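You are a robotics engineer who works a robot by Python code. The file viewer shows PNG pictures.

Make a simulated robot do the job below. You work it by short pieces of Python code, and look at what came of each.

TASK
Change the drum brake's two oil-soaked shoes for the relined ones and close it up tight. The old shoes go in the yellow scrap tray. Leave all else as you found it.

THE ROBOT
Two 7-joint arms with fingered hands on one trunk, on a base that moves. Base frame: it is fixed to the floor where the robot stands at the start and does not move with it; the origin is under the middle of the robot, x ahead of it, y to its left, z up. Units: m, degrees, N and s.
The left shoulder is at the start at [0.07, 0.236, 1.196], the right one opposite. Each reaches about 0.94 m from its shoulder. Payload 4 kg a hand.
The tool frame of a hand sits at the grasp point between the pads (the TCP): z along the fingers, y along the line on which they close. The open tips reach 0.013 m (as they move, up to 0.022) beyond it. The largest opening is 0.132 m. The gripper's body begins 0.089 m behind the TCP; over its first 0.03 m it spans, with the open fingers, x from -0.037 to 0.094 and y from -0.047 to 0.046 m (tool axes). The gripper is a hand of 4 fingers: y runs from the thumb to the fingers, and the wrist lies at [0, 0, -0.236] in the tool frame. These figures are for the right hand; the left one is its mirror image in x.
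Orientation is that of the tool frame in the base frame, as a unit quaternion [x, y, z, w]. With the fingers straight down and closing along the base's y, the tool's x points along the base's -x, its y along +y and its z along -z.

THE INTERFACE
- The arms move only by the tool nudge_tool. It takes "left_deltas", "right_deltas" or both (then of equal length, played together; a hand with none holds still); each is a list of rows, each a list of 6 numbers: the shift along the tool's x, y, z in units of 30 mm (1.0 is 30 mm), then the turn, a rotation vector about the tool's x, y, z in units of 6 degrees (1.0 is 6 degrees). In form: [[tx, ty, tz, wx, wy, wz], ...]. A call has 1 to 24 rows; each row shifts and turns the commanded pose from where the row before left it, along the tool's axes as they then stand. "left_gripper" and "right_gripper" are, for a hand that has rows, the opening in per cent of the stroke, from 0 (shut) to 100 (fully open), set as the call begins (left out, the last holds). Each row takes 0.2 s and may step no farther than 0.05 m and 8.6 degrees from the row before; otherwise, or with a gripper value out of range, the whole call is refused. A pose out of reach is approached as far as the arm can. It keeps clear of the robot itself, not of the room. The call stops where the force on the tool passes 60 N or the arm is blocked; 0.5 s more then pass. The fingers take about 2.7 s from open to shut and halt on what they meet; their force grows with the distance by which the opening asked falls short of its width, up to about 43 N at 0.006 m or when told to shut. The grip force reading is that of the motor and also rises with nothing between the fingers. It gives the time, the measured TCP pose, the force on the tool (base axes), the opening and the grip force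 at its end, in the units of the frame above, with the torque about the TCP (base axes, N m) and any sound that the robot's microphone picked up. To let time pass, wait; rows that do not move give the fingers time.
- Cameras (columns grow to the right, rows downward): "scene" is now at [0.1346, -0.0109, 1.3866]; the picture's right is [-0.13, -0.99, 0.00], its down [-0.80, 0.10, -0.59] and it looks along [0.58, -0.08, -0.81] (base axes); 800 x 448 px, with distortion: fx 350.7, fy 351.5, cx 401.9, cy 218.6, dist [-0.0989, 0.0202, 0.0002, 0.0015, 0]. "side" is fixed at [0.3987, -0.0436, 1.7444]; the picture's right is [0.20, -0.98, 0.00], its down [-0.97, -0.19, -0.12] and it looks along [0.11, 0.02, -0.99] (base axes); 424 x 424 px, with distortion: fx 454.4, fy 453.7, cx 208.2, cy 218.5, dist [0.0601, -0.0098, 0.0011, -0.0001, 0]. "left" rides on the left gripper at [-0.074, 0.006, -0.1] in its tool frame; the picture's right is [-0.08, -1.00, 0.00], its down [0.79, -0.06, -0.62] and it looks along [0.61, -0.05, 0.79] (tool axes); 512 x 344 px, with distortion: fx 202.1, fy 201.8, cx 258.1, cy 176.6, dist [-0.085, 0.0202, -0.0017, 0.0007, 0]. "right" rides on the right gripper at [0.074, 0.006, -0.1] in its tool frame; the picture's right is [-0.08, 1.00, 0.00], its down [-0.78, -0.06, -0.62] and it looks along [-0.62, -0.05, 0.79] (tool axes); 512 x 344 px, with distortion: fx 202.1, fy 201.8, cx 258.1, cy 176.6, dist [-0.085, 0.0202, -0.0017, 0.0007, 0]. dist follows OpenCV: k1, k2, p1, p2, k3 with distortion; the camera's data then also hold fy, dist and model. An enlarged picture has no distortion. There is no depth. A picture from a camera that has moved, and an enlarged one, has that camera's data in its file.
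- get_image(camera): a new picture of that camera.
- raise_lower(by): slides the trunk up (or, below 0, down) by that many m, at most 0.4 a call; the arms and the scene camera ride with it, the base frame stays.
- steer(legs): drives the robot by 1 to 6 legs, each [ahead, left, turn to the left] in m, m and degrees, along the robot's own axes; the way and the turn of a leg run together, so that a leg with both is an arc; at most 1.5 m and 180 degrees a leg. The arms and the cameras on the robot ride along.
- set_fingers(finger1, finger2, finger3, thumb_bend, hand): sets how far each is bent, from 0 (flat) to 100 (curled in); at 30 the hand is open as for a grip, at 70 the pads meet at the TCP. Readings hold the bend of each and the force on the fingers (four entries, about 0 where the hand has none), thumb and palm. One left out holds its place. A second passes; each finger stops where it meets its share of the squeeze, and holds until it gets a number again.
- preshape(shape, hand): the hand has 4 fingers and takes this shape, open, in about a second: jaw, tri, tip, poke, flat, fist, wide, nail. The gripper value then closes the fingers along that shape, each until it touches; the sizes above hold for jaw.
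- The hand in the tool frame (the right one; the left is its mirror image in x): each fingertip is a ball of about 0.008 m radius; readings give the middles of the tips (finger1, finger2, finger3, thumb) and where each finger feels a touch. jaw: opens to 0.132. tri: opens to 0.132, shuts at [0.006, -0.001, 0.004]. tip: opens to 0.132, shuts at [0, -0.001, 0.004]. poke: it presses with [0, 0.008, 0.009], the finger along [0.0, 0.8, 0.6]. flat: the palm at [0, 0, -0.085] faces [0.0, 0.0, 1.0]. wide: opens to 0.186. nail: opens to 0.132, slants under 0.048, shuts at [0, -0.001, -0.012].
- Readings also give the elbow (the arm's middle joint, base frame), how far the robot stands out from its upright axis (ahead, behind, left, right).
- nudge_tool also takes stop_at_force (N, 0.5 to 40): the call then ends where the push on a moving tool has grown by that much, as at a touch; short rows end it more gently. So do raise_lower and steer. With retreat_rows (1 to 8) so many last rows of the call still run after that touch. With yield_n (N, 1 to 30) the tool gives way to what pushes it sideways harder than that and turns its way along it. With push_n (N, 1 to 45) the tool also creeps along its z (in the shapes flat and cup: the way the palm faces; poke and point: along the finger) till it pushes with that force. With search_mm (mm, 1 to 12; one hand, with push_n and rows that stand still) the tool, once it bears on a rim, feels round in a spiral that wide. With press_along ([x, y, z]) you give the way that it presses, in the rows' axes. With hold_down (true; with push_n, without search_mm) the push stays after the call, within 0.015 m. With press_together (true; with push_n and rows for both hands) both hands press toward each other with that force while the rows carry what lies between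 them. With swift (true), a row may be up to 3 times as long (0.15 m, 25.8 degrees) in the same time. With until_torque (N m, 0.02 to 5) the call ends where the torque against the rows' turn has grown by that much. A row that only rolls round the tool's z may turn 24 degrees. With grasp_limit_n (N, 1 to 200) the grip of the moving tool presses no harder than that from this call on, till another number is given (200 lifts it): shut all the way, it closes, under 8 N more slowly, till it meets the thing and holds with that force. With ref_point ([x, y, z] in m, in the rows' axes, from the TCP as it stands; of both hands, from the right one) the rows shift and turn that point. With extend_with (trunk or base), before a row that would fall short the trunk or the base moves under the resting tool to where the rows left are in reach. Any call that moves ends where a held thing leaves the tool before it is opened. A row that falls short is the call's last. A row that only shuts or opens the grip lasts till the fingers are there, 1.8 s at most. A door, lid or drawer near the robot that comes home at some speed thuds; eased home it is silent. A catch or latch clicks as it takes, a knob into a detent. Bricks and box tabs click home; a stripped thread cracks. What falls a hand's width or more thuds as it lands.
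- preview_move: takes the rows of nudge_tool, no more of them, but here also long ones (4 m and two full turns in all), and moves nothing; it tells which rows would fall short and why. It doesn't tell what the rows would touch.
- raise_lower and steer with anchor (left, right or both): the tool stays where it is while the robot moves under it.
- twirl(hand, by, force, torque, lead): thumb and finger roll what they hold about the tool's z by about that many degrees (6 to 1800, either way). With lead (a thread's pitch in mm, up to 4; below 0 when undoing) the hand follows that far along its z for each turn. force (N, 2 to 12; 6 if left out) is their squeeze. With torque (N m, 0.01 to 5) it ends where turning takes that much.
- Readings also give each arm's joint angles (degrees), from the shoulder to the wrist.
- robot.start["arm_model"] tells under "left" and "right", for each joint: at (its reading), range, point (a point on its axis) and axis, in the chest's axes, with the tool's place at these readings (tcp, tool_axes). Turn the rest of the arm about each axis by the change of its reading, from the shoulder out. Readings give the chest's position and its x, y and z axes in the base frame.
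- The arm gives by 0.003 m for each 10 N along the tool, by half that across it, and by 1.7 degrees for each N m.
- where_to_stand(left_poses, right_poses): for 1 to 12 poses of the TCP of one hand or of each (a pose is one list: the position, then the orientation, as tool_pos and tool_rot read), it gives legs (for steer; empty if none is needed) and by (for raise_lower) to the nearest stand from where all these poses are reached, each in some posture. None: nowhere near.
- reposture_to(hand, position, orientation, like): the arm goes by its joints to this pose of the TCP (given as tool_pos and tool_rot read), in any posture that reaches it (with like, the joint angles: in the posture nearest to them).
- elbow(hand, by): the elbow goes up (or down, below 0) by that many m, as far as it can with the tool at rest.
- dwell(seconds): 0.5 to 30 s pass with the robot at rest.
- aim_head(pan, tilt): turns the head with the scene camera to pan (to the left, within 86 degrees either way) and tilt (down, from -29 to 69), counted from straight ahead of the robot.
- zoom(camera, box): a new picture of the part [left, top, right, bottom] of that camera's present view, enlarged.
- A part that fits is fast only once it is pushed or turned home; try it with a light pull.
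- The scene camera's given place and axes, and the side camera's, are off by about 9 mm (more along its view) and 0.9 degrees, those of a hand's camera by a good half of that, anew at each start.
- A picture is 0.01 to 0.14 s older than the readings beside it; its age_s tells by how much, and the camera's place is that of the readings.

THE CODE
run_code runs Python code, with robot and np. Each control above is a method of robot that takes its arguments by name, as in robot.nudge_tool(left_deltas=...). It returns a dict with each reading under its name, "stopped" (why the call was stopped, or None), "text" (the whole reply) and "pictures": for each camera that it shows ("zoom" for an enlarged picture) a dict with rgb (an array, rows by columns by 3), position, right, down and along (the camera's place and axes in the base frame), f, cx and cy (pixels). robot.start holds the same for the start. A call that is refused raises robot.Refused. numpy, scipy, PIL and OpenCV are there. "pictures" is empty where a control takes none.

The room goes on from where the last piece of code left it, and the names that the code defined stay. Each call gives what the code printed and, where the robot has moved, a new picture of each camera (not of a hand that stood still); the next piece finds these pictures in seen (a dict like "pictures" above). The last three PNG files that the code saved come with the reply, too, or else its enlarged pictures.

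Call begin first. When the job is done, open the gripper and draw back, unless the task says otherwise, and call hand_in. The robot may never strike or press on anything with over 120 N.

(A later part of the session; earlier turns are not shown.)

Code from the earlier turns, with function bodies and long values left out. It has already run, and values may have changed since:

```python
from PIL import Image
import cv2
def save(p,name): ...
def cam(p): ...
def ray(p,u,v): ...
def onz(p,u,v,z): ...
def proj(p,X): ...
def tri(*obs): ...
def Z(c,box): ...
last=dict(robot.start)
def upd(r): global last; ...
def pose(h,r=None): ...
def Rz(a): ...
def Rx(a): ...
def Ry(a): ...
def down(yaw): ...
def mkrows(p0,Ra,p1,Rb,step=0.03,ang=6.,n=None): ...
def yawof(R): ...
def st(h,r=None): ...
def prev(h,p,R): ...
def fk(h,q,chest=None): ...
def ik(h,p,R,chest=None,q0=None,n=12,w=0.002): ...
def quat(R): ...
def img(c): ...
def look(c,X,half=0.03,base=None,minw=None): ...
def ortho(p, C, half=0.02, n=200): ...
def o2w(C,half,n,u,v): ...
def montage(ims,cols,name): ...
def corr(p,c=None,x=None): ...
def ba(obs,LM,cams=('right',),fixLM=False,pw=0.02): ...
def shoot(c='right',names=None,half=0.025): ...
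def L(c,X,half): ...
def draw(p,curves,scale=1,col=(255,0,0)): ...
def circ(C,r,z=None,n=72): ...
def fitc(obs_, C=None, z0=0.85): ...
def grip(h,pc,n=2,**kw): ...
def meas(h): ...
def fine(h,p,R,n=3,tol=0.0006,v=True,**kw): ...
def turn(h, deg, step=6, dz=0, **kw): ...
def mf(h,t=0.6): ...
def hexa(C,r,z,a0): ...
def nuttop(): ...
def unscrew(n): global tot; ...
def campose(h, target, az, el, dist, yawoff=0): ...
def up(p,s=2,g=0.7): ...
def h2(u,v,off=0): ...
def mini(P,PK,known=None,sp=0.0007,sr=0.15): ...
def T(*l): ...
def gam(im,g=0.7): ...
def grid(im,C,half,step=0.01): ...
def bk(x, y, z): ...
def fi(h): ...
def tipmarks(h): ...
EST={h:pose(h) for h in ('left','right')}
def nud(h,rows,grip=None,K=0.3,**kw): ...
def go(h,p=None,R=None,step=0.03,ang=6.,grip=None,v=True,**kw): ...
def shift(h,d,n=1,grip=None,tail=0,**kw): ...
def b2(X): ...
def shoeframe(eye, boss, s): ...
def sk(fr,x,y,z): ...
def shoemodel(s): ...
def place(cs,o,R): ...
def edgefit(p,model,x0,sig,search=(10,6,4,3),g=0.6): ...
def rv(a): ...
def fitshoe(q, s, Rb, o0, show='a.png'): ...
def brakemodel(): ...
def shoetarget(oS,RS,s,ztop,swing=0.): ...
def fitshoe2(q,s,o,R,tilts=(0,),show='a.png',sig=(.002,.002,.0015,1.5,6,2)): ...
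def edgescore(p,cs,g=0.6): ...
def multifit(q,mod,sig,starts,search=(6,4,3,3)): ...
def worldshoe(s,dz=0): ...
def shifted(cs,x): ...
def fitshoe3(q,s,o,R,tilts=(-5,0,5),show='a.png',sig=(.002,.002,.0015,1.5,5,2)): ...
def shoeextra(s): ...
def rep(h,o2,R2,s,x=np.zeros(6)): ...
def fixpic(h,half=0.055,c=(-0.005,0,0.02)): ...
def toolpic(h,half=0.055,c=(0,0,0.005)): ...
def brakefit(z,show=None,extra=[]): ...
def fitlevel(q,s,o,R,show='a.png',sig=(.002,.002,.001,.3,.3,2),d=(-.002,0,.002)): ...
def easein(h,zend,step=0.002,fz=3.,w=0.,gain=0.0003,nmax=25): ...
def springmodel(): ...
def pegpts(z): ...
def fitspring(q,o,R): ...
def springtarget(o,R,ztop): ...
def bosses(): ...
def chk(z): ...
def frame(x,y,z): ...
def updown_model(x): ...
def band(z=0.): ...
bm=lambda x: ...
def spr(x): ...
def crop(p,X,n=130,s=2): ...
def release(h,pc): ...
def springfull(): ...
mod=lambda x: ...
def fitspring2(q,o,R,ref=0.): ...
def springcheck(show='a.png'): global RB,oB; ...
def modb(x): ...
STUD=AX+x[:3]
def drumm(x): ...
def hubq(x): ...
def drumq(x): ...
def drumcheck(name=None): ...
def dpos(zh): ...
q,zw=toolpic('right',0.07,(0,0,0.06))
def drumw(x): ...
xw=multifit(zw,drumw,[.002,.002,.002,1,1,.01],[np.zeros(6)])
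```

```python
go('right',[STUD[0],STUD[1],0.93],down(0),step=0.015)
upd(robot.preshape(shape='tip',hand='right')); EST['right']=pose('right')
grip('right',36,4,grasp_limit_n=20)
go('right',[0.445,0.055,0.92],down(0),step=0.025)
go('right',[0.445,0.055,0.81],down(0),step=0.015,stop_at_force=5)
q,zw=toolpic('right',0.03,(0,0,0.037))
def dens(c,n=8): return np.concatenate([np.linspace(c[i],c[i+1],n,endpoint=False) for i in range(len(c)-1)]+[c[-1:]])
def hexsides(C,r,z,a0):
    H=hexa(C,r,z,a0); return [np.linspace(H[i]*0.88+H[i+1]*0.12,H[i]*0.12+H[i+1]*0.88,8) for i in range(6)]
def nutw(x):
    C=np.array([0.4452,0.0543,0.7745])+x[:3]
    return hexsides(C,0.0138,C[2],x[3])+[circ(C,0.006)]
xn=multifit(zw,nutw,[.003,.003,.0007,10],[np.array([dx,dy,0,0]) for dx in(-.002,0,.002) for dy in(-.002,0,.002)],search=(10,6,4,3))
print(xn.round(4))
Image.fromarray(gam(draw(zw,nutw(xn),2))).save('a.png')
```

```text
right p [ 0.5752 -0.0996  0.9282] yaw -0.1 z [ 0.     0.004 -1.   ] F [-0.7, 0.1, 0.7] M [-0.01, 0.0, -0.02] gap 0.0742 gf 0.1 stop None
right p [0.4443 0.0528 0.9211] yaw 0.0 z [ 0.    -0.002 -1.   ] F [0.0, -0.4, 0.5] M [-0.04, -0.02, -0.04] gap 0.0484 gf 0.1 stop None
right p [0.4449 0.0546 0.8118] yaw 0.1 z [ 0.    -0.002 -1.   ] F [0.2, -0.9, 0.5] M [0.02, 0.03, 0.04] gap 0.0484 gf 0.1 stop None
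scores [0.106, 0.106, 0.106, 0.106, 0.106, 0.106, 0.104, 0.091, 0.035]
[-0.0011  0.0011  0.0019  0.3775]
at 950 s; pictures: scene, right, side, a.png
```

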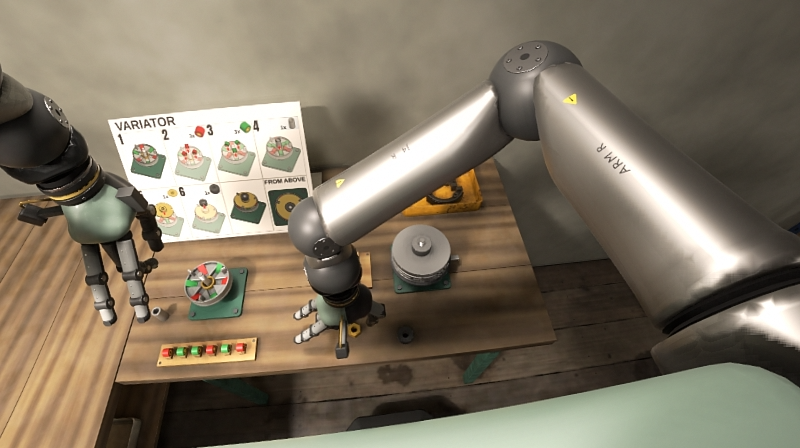

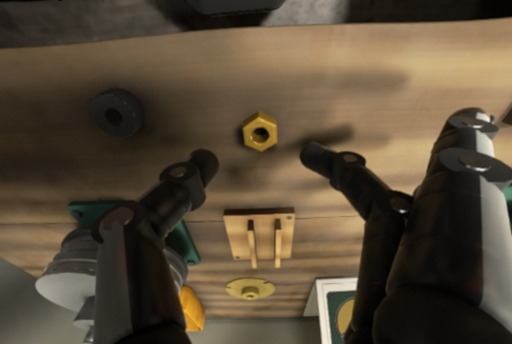

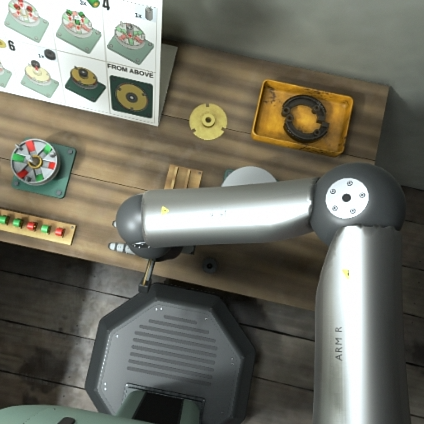

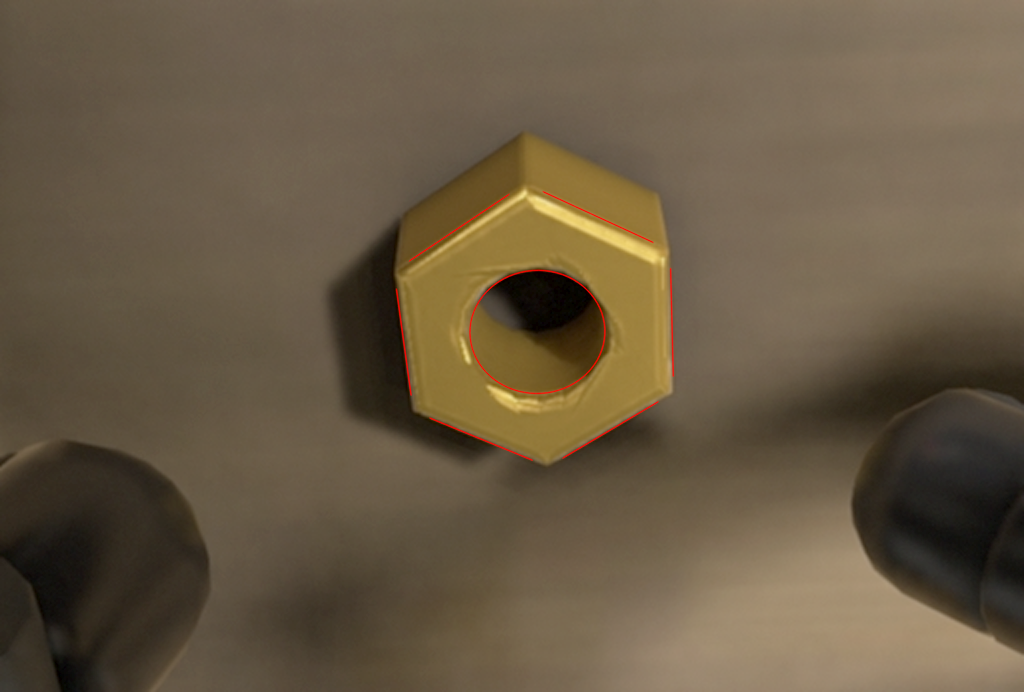

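```python
go('right',[0.4452,0.0562,0.785],down(0),step=0.006,stop_at_force=4)
meas('right');meas('right')
go('right',[0.4452,0.0562,0.7748],down(0),step=0.003,stop_at_force=2.5)
meas('right'); st('right'); fi('right')
def nutq(x):
    C=np.array([0,-0.0009,0.0]); R=rv([x[4],x[5],0])
    cs=hexsides(np.zeros(3),0.0140,0,x[3])+[circ(np.zeros(3),0.0061)]
    return [c@R.T+C+x[:3] for c in cs]
def nutcheck(name=None,sz=0.0005,st_=0.01,a0=0,z0=0):
    q,zw=toolpic('right',0.028,(0,0,0.002))
    x=multifit(q,nutq,[.002,.002,sz,8,st_,st_],[np.array([dx,dy,z0,a0,0,0]) for dx in(-.0015,0,0.0015) for dy in(-.001,.001)],search=(10,6,4,3))
    print('nut in tool',(np.array([0,-0.0009,0])+x[:3]).round(4),x[3:].round(1))
    im=gam(draw(q,nutq(x),2))
    if name: Image.fromarray(im).save(name)
    return x,im
xq,im=nutcheck('a.png')
```

```text
right p [0.4444 0.0551 0.7841] yaw 0.1 z [ 0.    -0.002 -1.   ] F [-0.6, -0.4, 0.2] M [-0.05, 0.0, -0.01] gap 0.0484 gf 0.1 stop None
right p [0.4457 0.0564 0.7744] yaw 0.1 z [ 0.    -0.002 -1.   ] F [0.0, 0.6, 0.4] M [0.04, 0.03, -0.02] gap 0.0483 gf 0.1 stop None
right p [0.4457 0.0564 0.7744] yaw 0.1 z [ 0.    -0.002 -1.   ] F [-0.5, 0.0, 0.7] M [0.03, 0.02, -0.03] gap 0.0483 gf 0.0 stop None
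  tips [[-0.0004, 0.0308, 0.0047], [-0.0007, -0.0342, 0.0028]] ff [0.0, 0.4, 0.1, 0.1, 0.0, 0.0] touch [[-0.0004, 0.0309, 0.0145]]
scores [0.101, 0.099, 0.098, 0.098, 0.097, 0.096]
nut in tool [ 0.0004 -0.0012  0.0012] [0.5 0.  0. ]
at 955 s; pictures: scene, right, side, a.png
```

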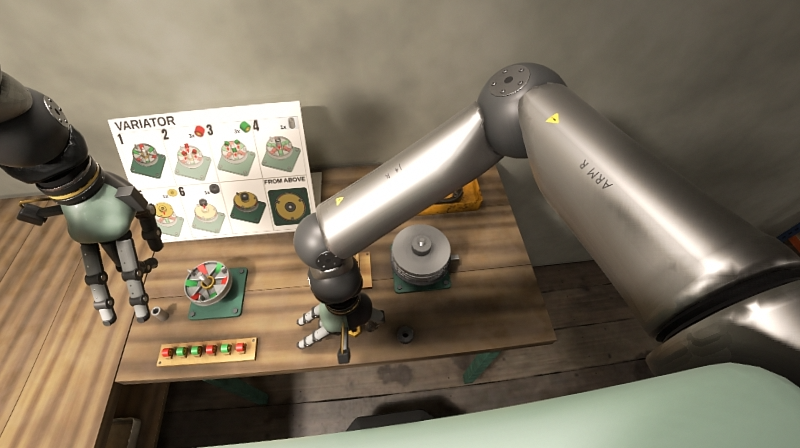

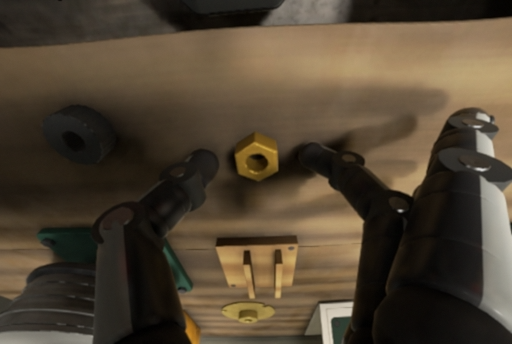

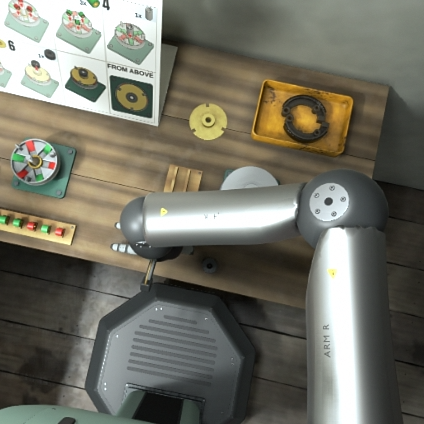

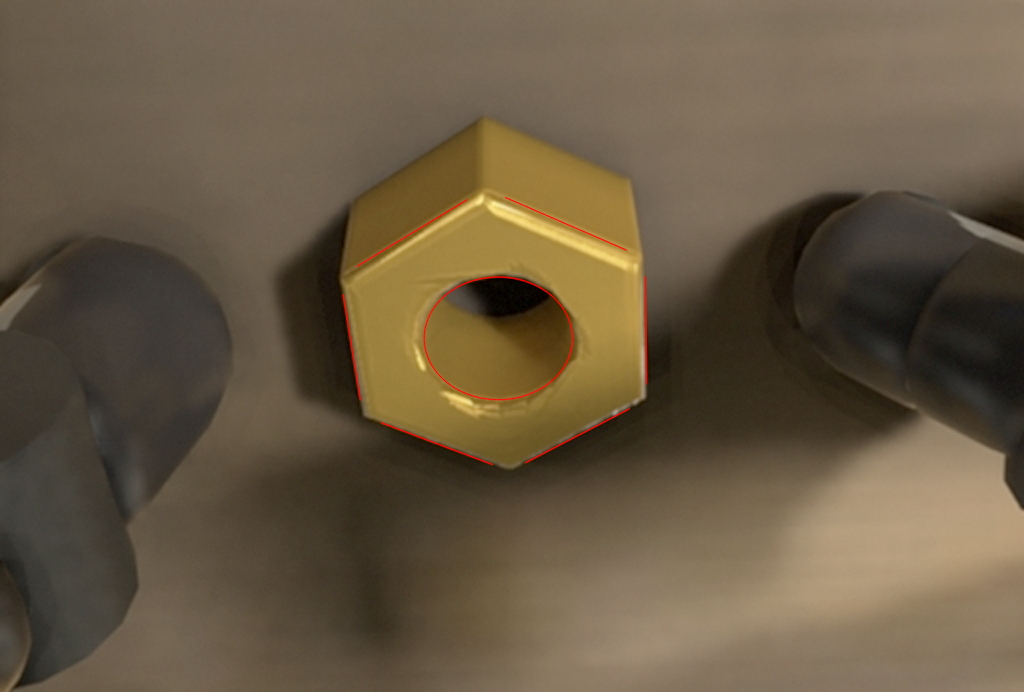

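```python
grip('right',0,6,grasp_limit_n=15); print(mf('right',1.0)); st('right'); fi('right')
shift('right',[0,0,0.016],n=4); print(mf('right',0.8)); st('right'); fi('right')
xq,im=nutcheck('a.png',sz=0.001,st_=3)
```

```text
[ 0.38 -0.41  0.37]
right p [0.4468 0.0572 0.774 ] yaw 0.1 z [ 0.    -0.002 -1.   ] F [0.0, 0.0, 0.6] M [0.01, -0.01, -0.01] gap 0.0203 gf 15.3 stop None
  tips [[-0.0003, 0.0167, 0.0052], [-0.0001, -0.0185, 0.0031]] ff [0.1, 14.8, 0.1, 0.1, 14.2, 0.0] touch [[0.0001, 0.0128, 0.0048], [0.0006, -0.0119, 0.0035]]
[ 0.   -0.26 -0.28]
right p [0.4459 0.055  0.7892] yaw 0.1 z [ 0.    -0.002 -1.   ] F [0.4, 0.2, -0.5] M [0.04, 0.01, 0.01] gap 0.0203 gf 16.0 stop None
  tips [[-0.0008, 0.0175, 0.0049], [-0.0001, -0.0185, 0.0031]] ff [0.0, 14.0, 0.0, 0.0, 13.9, 0.1] touch [[-0.0004, 0.0118, 0.0044], [0.0003, -0.0111, 0.003]]
scores [0.083, 0.078, 0.076, 0.07, 0.069, 0.044]
nut in tool [0.0015 0.0011 0.    ] [-0.3  3.4  1.6]
at 961 s; pictures: scene, right, side, a.png
```

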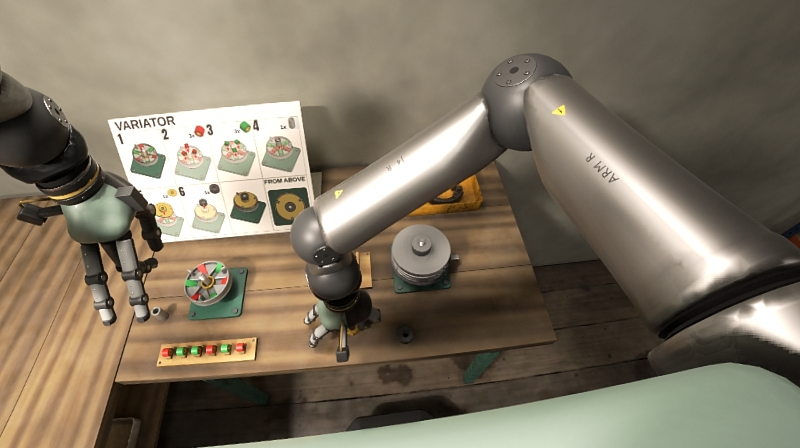

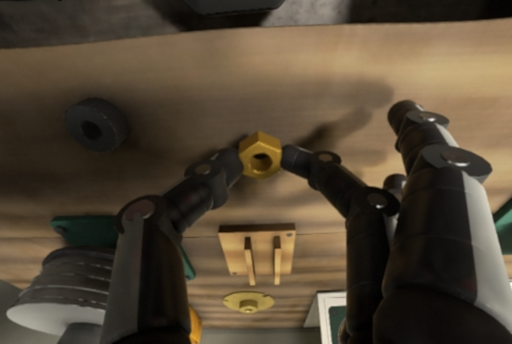

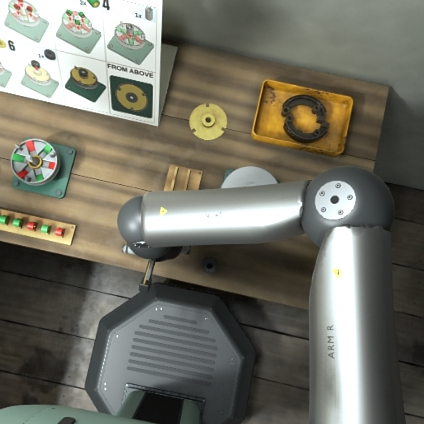

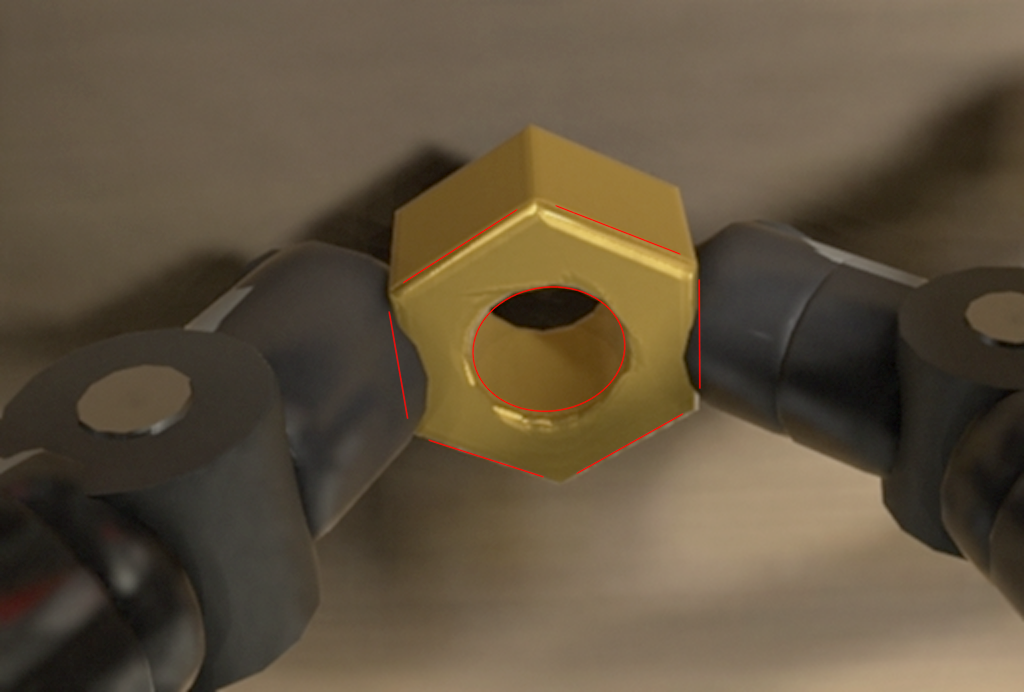

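```python
go('right',[0.446,0.055,0.92],down(0),step=0.02)
go('right',[STUD[0],STUD[1],0.92],down(0),step=0.02)
go('right',[STUD[0],STUD[1],0.92],down(100),ang=8)
go('right',[STUD[0],STUD[1],0.92],down(200),ang=8)
print(last["right joints allow a turn about the tool's z of"], last['right_joint angles']); fi('right')
def nutq2(x):
    C=np.array([0,0,0.0]); R=rv([x[4],x[5],0])
    top=hexsides(np.zeros(3),0.0139,0.0005,x[3]); bot=hexsides(np.zeros(3),0.0139,0.0142,x[3])
    H0=hexa(np.zeros(3),0.0139,0.002,x[3]);H1=hexa(np.zeros(3),0.0139,0.013,x[3])
    cs=[top[0],top[5],top[2],top[3],bot[0],bot[5]]+[np.linspace(H0[i],H1[i],6) for i in (0,1,5)]+[circ(np.zeros(3),0.0061,0.0005)]
    return [c@R.T+C+x[:3] for c in cs]
def nutcheck2(name=None,x0=np.array([0.0015,0.001,0,0,0,0])):
    q,zw=toolpic('right',0.028,(0,0,0.006))
    x=multifit(q,nutq2,[.002,.002,.001,8,4,4],[x0+np.array([dx,dy,0,0,0,0]) for dx in(-.001,0,0.001) for dy in(-.001,.001)],search=(10,6,4,3))
    B=x[:3]+rv([x[4],x[5],0])@[0,0,0.015]
    print('nut top in tool',x[:3].round(4),x[3:].round(1),'bottom',B.round(4))
    im=gam(draw(q,nutq2(x),2))
    if name: Image.fromarray(im).save(name)
    return x,B,im,q,zw
xq,B,im,q,zw=nutcheck2('a.png')
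```

```text
right p [0.4467 0.0554 0.9215] yaw 0.0 z [ 0.    -0.002 -1.   ] F [0.1, 0.0, -0.5] M [-0.01, 0.0, -0.02] gap 0.0203 gf 15.1 stop None
right p [ 0.5761 -0.1021  0.9202] yaw 0.1 z [ 0.    -0.002 -1.   ] F [-0.7, -1.1, -0.4] M [-0.01, 0.01, 0.02] gap 0.0203 gf 15.4 stop None
right p [ 0.5755 -0.0998  0.9195] yaw 100.1 z [ 0.0028  0.0002 -1.    ] F [0.8, -0.4, -0.5] M [0.03, 0.03, -0.04] gap 0.0203 gf 15.8 stop None
right p [ 0.5753 -0.0993  0.9195] yaw -159.9 z [-0.0043  0.0013 -1.    ] F [0.1, 0.1, -1.0] M [-0.03, 0.0, 0.01] gap 0.0203 gf 14.4 stop None
[290.0, -60.0] [110.8, 20.3, -127.7, 106.4, -55.9, 10.7, -117.3]
  tips [[0.0003, 0.0171, 0.0055], [-0.0001, -0.0185, 0.0031]] ff [0.0, 13.7, 0.0, 0.1, 13.7, 0.0] touch [[-0.0001, 0.012, 0.0046], [0.0004, -0.0108, 0.0031]]
scores [0.092, 0.092, 0.079, 0.079, 0.079, 0.079]
nut top in tool [ 0.0018  0.0011 -0.0013] [-0.4  1.6 -4.7] bottom [0.0006 0.0007 0.0136]
at 972 s; pictures: scene, right, side, a.png
```

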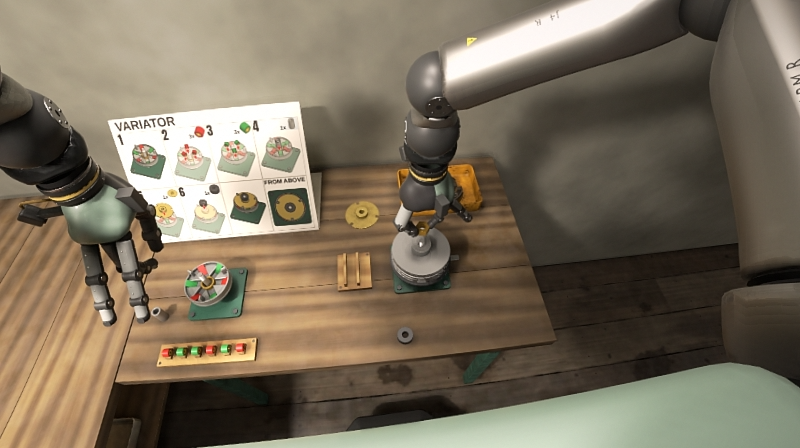

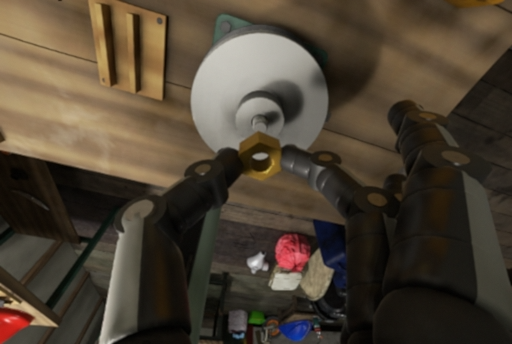

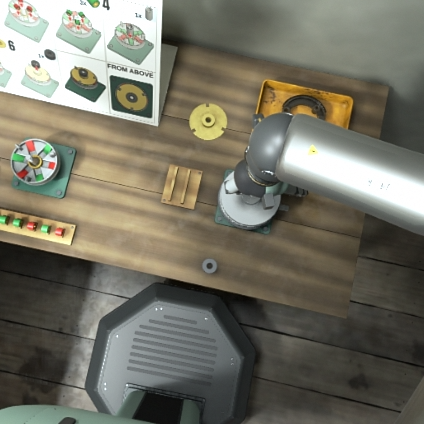

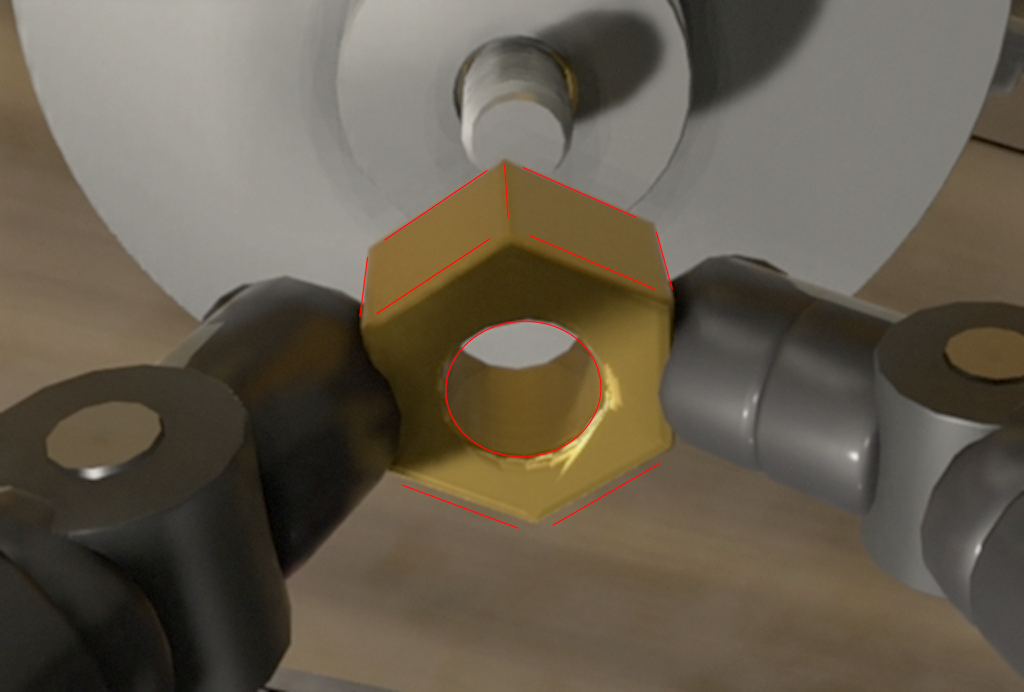

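```python
q,zw=toolpic('right',0.07,(0,0,0.07))
def drumw2(x):
    cs=[circ(STUD,0.020,0.859),circ(STUD,0.0612,0.839),circ(STUD,0.0047)]
    return shifted(cs,x)
xw=multifit(zw,drumw2,[.002,.002,.0005,.3,.3,.01],[np.array([dx,dy,0,0,0,0]) for dx in(-.001,.001) for dy in(-.001,.001)])
print(xw.round(4),(STUD+xw[:3]).round(4))
ia=gam(draw(zw,drumw2(xw),1.5))
S2=np.array([0.5755,-0.1003,0.872])*0.5+0.5*(STUD+xw[:3]); S2[2]=0.872
NB=np.array([0.0011,0.0008,0.0147]); RN=down(200)
def npos(zb,R=None): return np.array([S2[0],S2[1],zb])-(RN if R is None else R)@NB
go('right',npos(0.882),RN,step=0.005,stop_at_force=3)
meas('right');meas('right')
go('right',npos(0.876),RN,step=0.002,stop_at_force=2)
meas('right'); print(npos(0.876),EST['right'][0])
zs=L('scene',[S2[0],S2[1],0.875],0.03)
q,zw=toolpic('right',0.028,(0,0,0.012))
montage([ia,gam(cv2.resize(zw['rgb'],None,fx=1.5,fy=1.5,interpolation=cv2.INTER_CUBIC)),gam(zs['rgb'])],2,'a.png')
```

```text
scores [0.108, 0.108, 0.108, 0.108]
[-0.0006  0.0002 -0.0014  0.1965  0.1005 -0.    ] [ 0.5753 -0.1002  0.8708]
right p [ 0.5735 -0.1008  0.8965] yaw -160.1 z [ 0.0023 -0.0016 -1.    ] F [-0.7, -0.2, 0.3] M [-0.01, -0.01, -0.02] gap 0.0203 gf 15.3 stop None
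right p [ 0.5739 -0.0992  0.8898] yaw -160.1 z [ 0.0023 -0.0016 -1.    ] F [-0.6, -1.0, -1.6] M [-0.02, 0.01, 0.0] gap 0.0198 gf 15.5 stop None
[ 0.5741 -0.0999  0.8907] [ 0.574  -0.0997  0.8904]
at 977 s; pictures: scene, right, side, a.png
```

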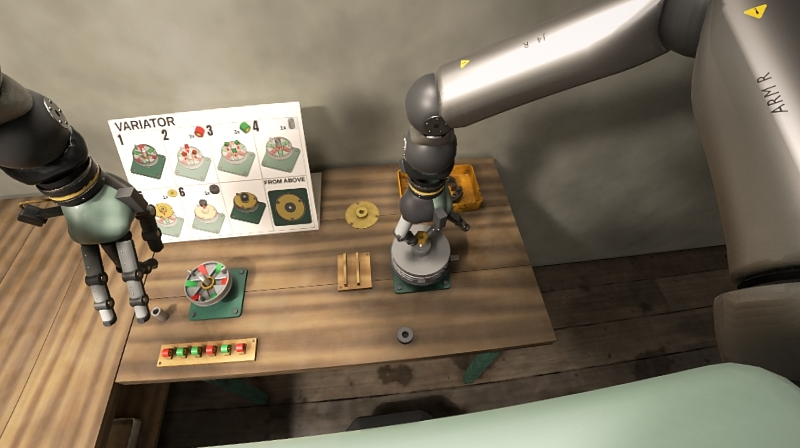

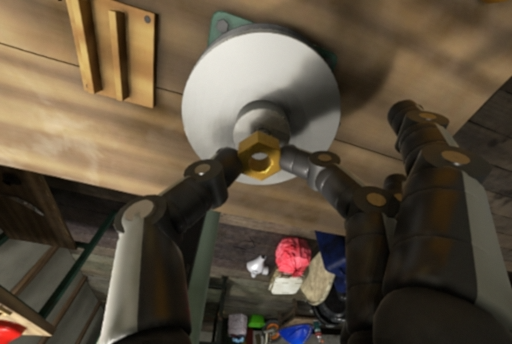

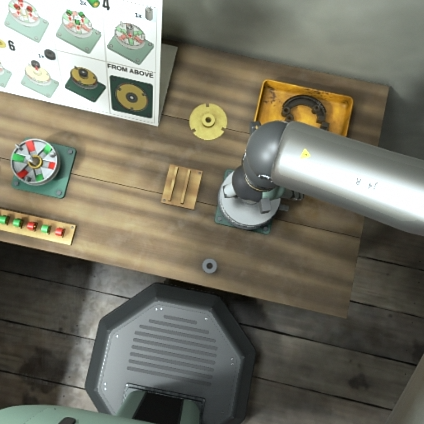

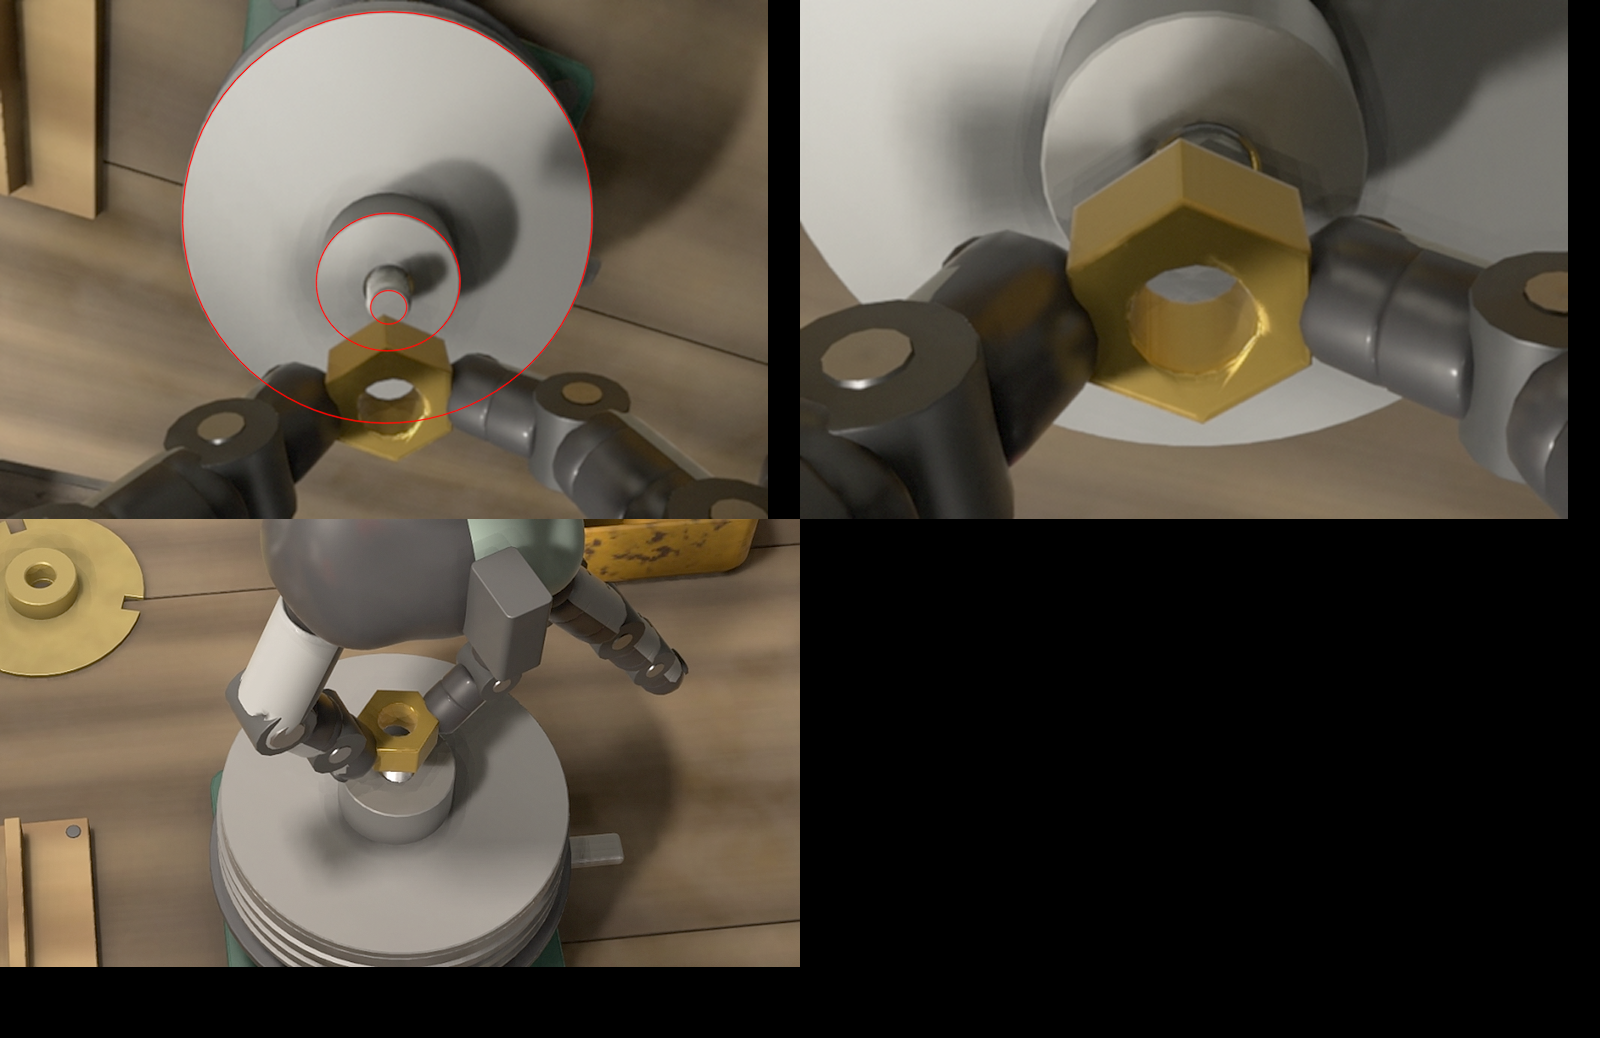

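```python
def axis_in_tool(name=None):
    q,zw=toolpic('right',0.07,(0,0,0.035))
    def m(x): return shifted([circ(STUD,0.020,0.859),circ(STUD,0.0612,0.839)],x)
    xw=multifit(zw,m,[.002,.002,.001,.3,.3,.01],[np.array([dx,dy,0,0,0,0]) for dx in(-.001,.001) for dy in(-.001,.001)])
    p,R=pose('right'); t=R.T@(STUD+xw[:3]-p)
    print('stud top in tool',t.round(4),'world',(STUD+xw[:3]).round(4))
    im=gam(draw(zw,m(xw),1.5))
    if name: Image.fromarray(im).save(name)
    return t
t=axis_in_tool('a.png')
d=EST['right'][1]@np.array([t[0]-NB[0],t[1]-NB[1],0]); print(d)
shift('right',[d[0],d[1],-0.001],n=2)
f=easein('right',0.876,step=0.0015,fz=2.0,w=0.35,nmax=16); st('right'); fi('right')
```

```text
scores [0.107, 0.107, 0.107, 0.107]
stud top in tool [0.0012 0.0022 0.0192] world [ 0.5758 -0.1009  0.8709]
[ 0.0006 -0.0013  0.    ]
[ 0.575  -0.101   0.8909] [0.  0.  0.1] [-0.04, -0.03, 0.04]
[ 0.5762 -0.1011  0.8905] [ 0.  -0.3  0.1] [0.0, 0.02, 0.0]
[ 0.5746 -0.0997  0.888 ] [ 0.2  0.2 -0.3] [-0.02, 0.01, 0.01]
[ 0.5737 -0.1017  0.886 ] [ 0.1 -0.4 -0.3] [0.02, 0.03, -0.04]
[ 0.5735 -0.1012  0.8856] [-0.   0.3  0. ] [-0.01, -0.01, 0.05]
[ 0.5742 -0.1002  0.8847] [ 0.1 -1.8  1.5] [-0.02, 0.01, 0.03]
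[ 0.5757 -0.1001  0.8827] [-0.2 -0.  -0.3] [0.0, -0.02, -0.03]
[ 0.5744 -0.1012  0.8818] [-0.1  0.1  0. ] [0.0, 0.03, -0.03]
[ 0.5735 -0.1015  0.881 ] [-0.1 -0.4 -0.8] [-0.07, -0.01, 0.0]
[ 0.5734 -0.1012  0.8807] [-0.2 -2.1  2.5] [-0.04, 0.0, 0.02]
right p [ 0.5734 -0.1012  0.8807] yaw -160.1 z [ 0.0043 -0.0013 -1.    ] F [0.2, -2.6, 2.4] M [-0.04, 0.0, 0.02] gap 0.0194 gf 15.0 stop None
  tips [[0.0003, 0.0171, 0.0055], [0.0, -0.0181, 0.0031]] ff [0.0, 16.2, 0.0, 0.0, 14.0, 0.0] touch [[-0.0002, 0.0123, 0.0049], [-0.0002, -0.0117, 0.0037]]
at 989 s; pictures: scene, right, side, a.png
```

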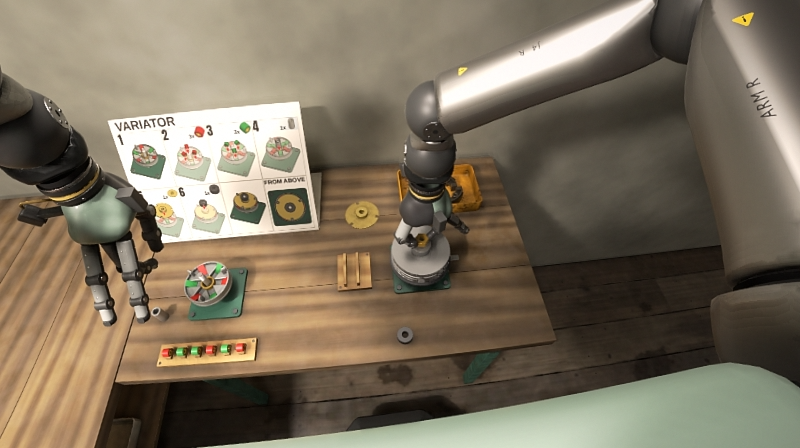

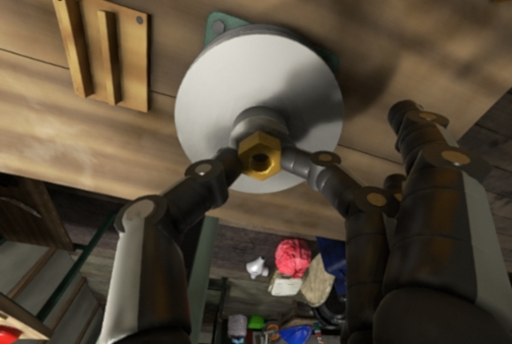

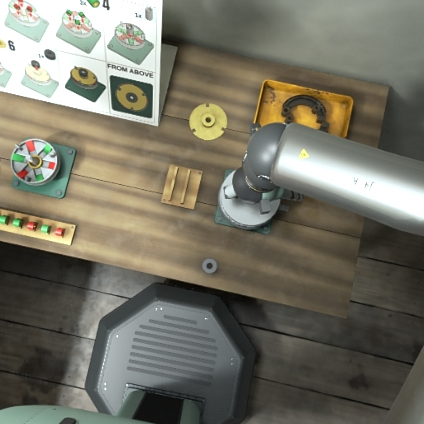

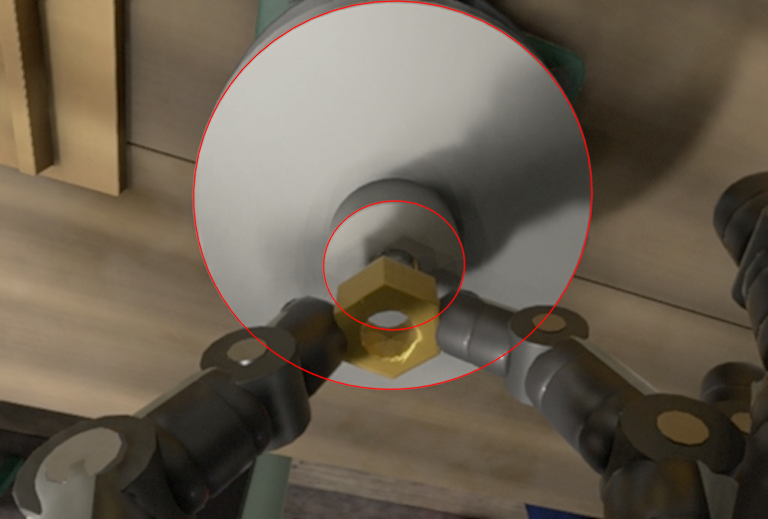

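```python
shift('right',[0,-0.0007,0],n=2); print(mf('right'))
t=axis_in_tool()
xq,B,im,q,zw=nutcheck2('a.png')
RF=[float(np.clip(0.5*(t[0]+NB[0]),-.002,.002)),float(np.clip(0.5*(t[1]+NB[1]),-.002,.002)),0]; print(RF)
for i in range(3):
    r=turn('right',-30,step=6,ref_point=RF,push_n=3,until_torque=0.15); st('right')
    if r['stopped']: break
fi('right'); print(r['text'][:600])
```

```text
[-1.57 -0.91  1.83]
scores [0.097, 0.097, 0.079, 0.076]
stud top in tool [0.0007 0.0005 0.0078] world [ 0.5744 -0.1015  0.8729]
scores [0.09, 0.09, 0.089, 0.089, 0.089, 0.088]
nut top in tool [ 0.0006  0.0009 -0.0003] [-0.3  1.   0.9] bottom [0.0009 0.0006 0.0147]
[0.0008998580081025515, 0.0006414438839825905, 0]
right p [ 0.5749 -0.0998  0.8802] yaw 170.0 z [ 0.0018 -0.0022 -1.    ] F [-1.2, -0.4, 0.3] M [-0.02, 0.01, 0.04] gap 0.0192 gf 14.8 stop None
right p [ 0.5753 -0.0994  0.8798] yaw 140.1 z [-0.0014 -0.0038 -1.    ] F [-3.2, 0.9, 4.3] M [-0.01, 0.04, 0.03] gap 0.0192 gf 14.5 stop None
right p [ 0.5749 -0.0998  0.8789] yaw 110.0 z [-0.0033  0.0023 -1.    ] F [-0.4, 0.4, 3.0] M [0.02, 0.04, 0.01] gap 0.0192 gf 15.0 stop None
  tips [[0.0003, 0.0171, 0.0055], [0.0, -0.0181, 0.0031]] ff [0.1, 15.0, 0.0, 0.0, 14.8, 0.0] touch [[0.0005, 0.0121, 0.0048], [0.0004, -0.0116, 0.0029]]
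time: 995.2
left_tool_pos: [0.5001, 0.3214, 1.0404]
left_tool_rot: [-0.705, 0.709, 0.0, -0.002]
left_wrist_force: [-0.2, -0.3, -0.3]
left_moment: [-0.01, -0.02, -0.01]
left_finger_gap: 0.0124
left_grip_force: 0.1
left_shape: tip
left_bend: [1.0, 67.0, 0.0, 66.0]
left_finger forces: [0.0, 0.0, 0.0, 0.0, 0.1, 0.0]
left_fingertips: [[-0.0233, 0.1022, -0.0113], [0.0005, 0.013, 0.0055], [0.0222, 0.1011, -0.0117], [0.0001, -0.0156, 0.0029]]
left_joint angles: [131.1, 60.1, -125.8, 127.1, -79.1, 15.8, -28.2]
left_elbow: [0.3072, 0.5329, 1.397]
right_tool_pos: [0.5749, -0.0998, 0.8789]
right_tool_rot:
at 995 s; pictures: scene, right, side, a.png
```

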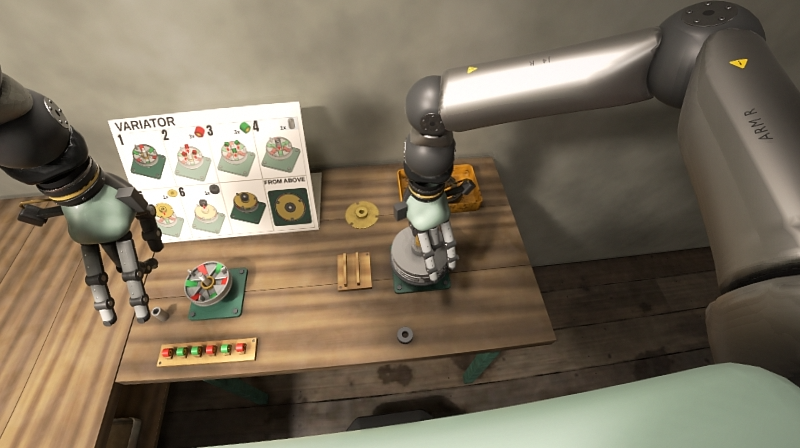

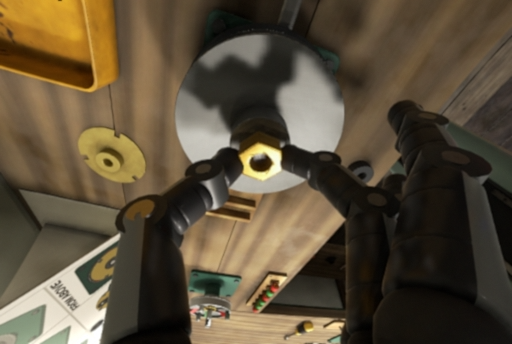

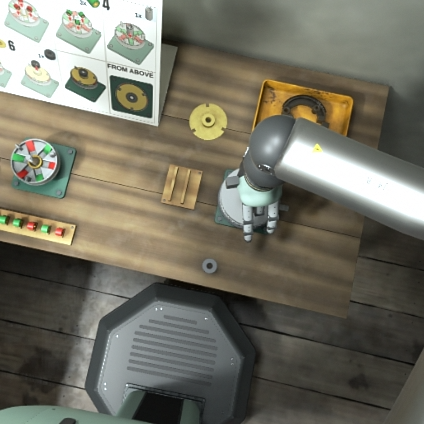

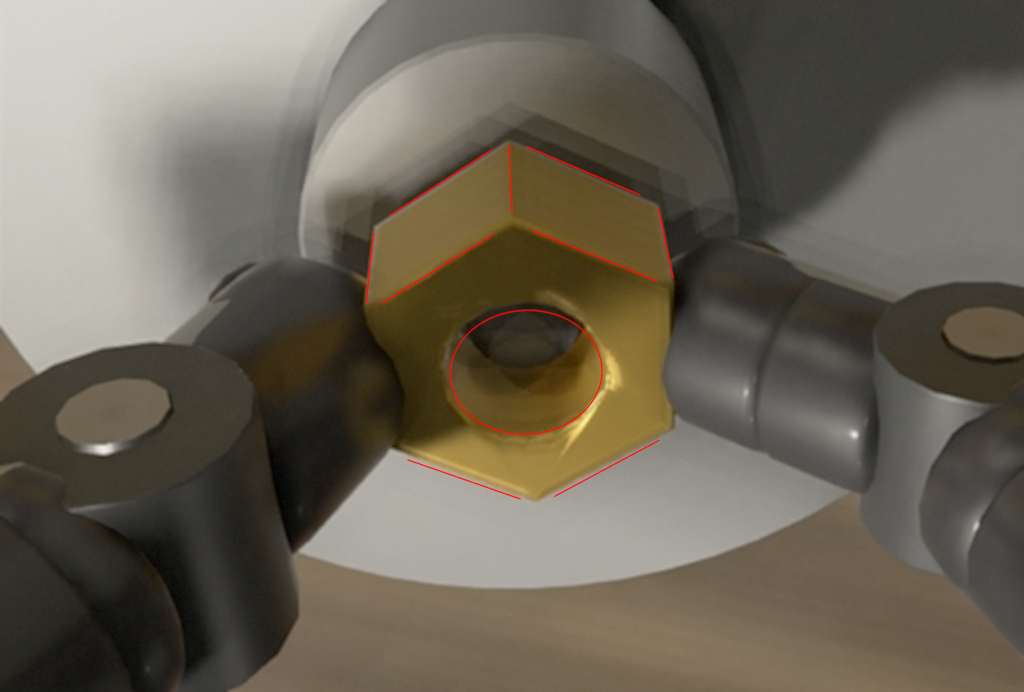

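```python
for i in range(4):
    r=turn('right',-42.5,step=7.2,ref_point=RF,push_n=3,until_torque=0.15); st('right')
    if r['stopped']: break
    f=np.array(last['right_wrist_force'])
    if np.linalg.norm(f[:2])>3.5:
        f=mf('right'); d=np.clip(f[:2]*0.00025,-.001,.001); shift('right',[d[0],d[1],0],n=2)
fi('right'); print(last["right joints allow a turn about the tool's z of"])
xq,B,im,q,zw=nutcheck2('a.png',x0=np.array([0.0006,0.0009,0,0,0,0])); t=axis_in_tool()
```

```text
right p [ 0.5751 -0.1005  0.8785] yaw 67.6 z [-0.0022  0.0033 -1.    ] F [0.2, 0.6, 4.2] M [0.01, -0.02, 0.04] gap 0.0192 gf 15.1 stop None
right p [ 0.5769 -0.102   0.8792] yaw 25.0 z [ 0.0011  0.0043 -1.    ] F [-0.9, 1.0, 1.6] M [0.07, -0.02, 0.03] gap 0.0192 gf 15.4 stop None
right p [ 0.5763 -0.1027  0.8788] yaw -17.6 z [-0.0036  0.0026 -1.    ] F [0.4, 0.3, 2.3] M [0.04, -0.02, 0.01] gap 0.0192 gf 14.9 stop None
right p [ 0.5751 -0.102   0.8783] yaw -60.0 z [-0.0025  0.0037 -1.    ] F [-0.8, 0.4, 2.4] M [0.0, -0.05, 0.0] gap 0.0192 gf 14.8 stop None
  tips [[-0.0006, 0.0182, 0.0054], [0.0, -0.0181, 0.0031]] ff [0.1, 14.9, 0.0, 0.1, 14.9, 0.0] touch [[-0.0012, 0.0126, 0.0043], [-0.0001, -0.011, 0.0036]]
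[40.0, -320.0]
scores [0.096, 0.094, 0.094, 0.094, 0.094, 0.09]
nut top in tool [-0.      0.0007  0.0001] [-1.1 -2.8  3.1] bottom [0.0008 0.0014 0.0151]
scores [0.101, 0.101, 0.1, 0.1]
stud top in tool [0.0009 0.0011 0.0069] world [ 0.5756 -0.1007  0.8715]
at 1003 s; pictures: scene, right, side, a.png
```

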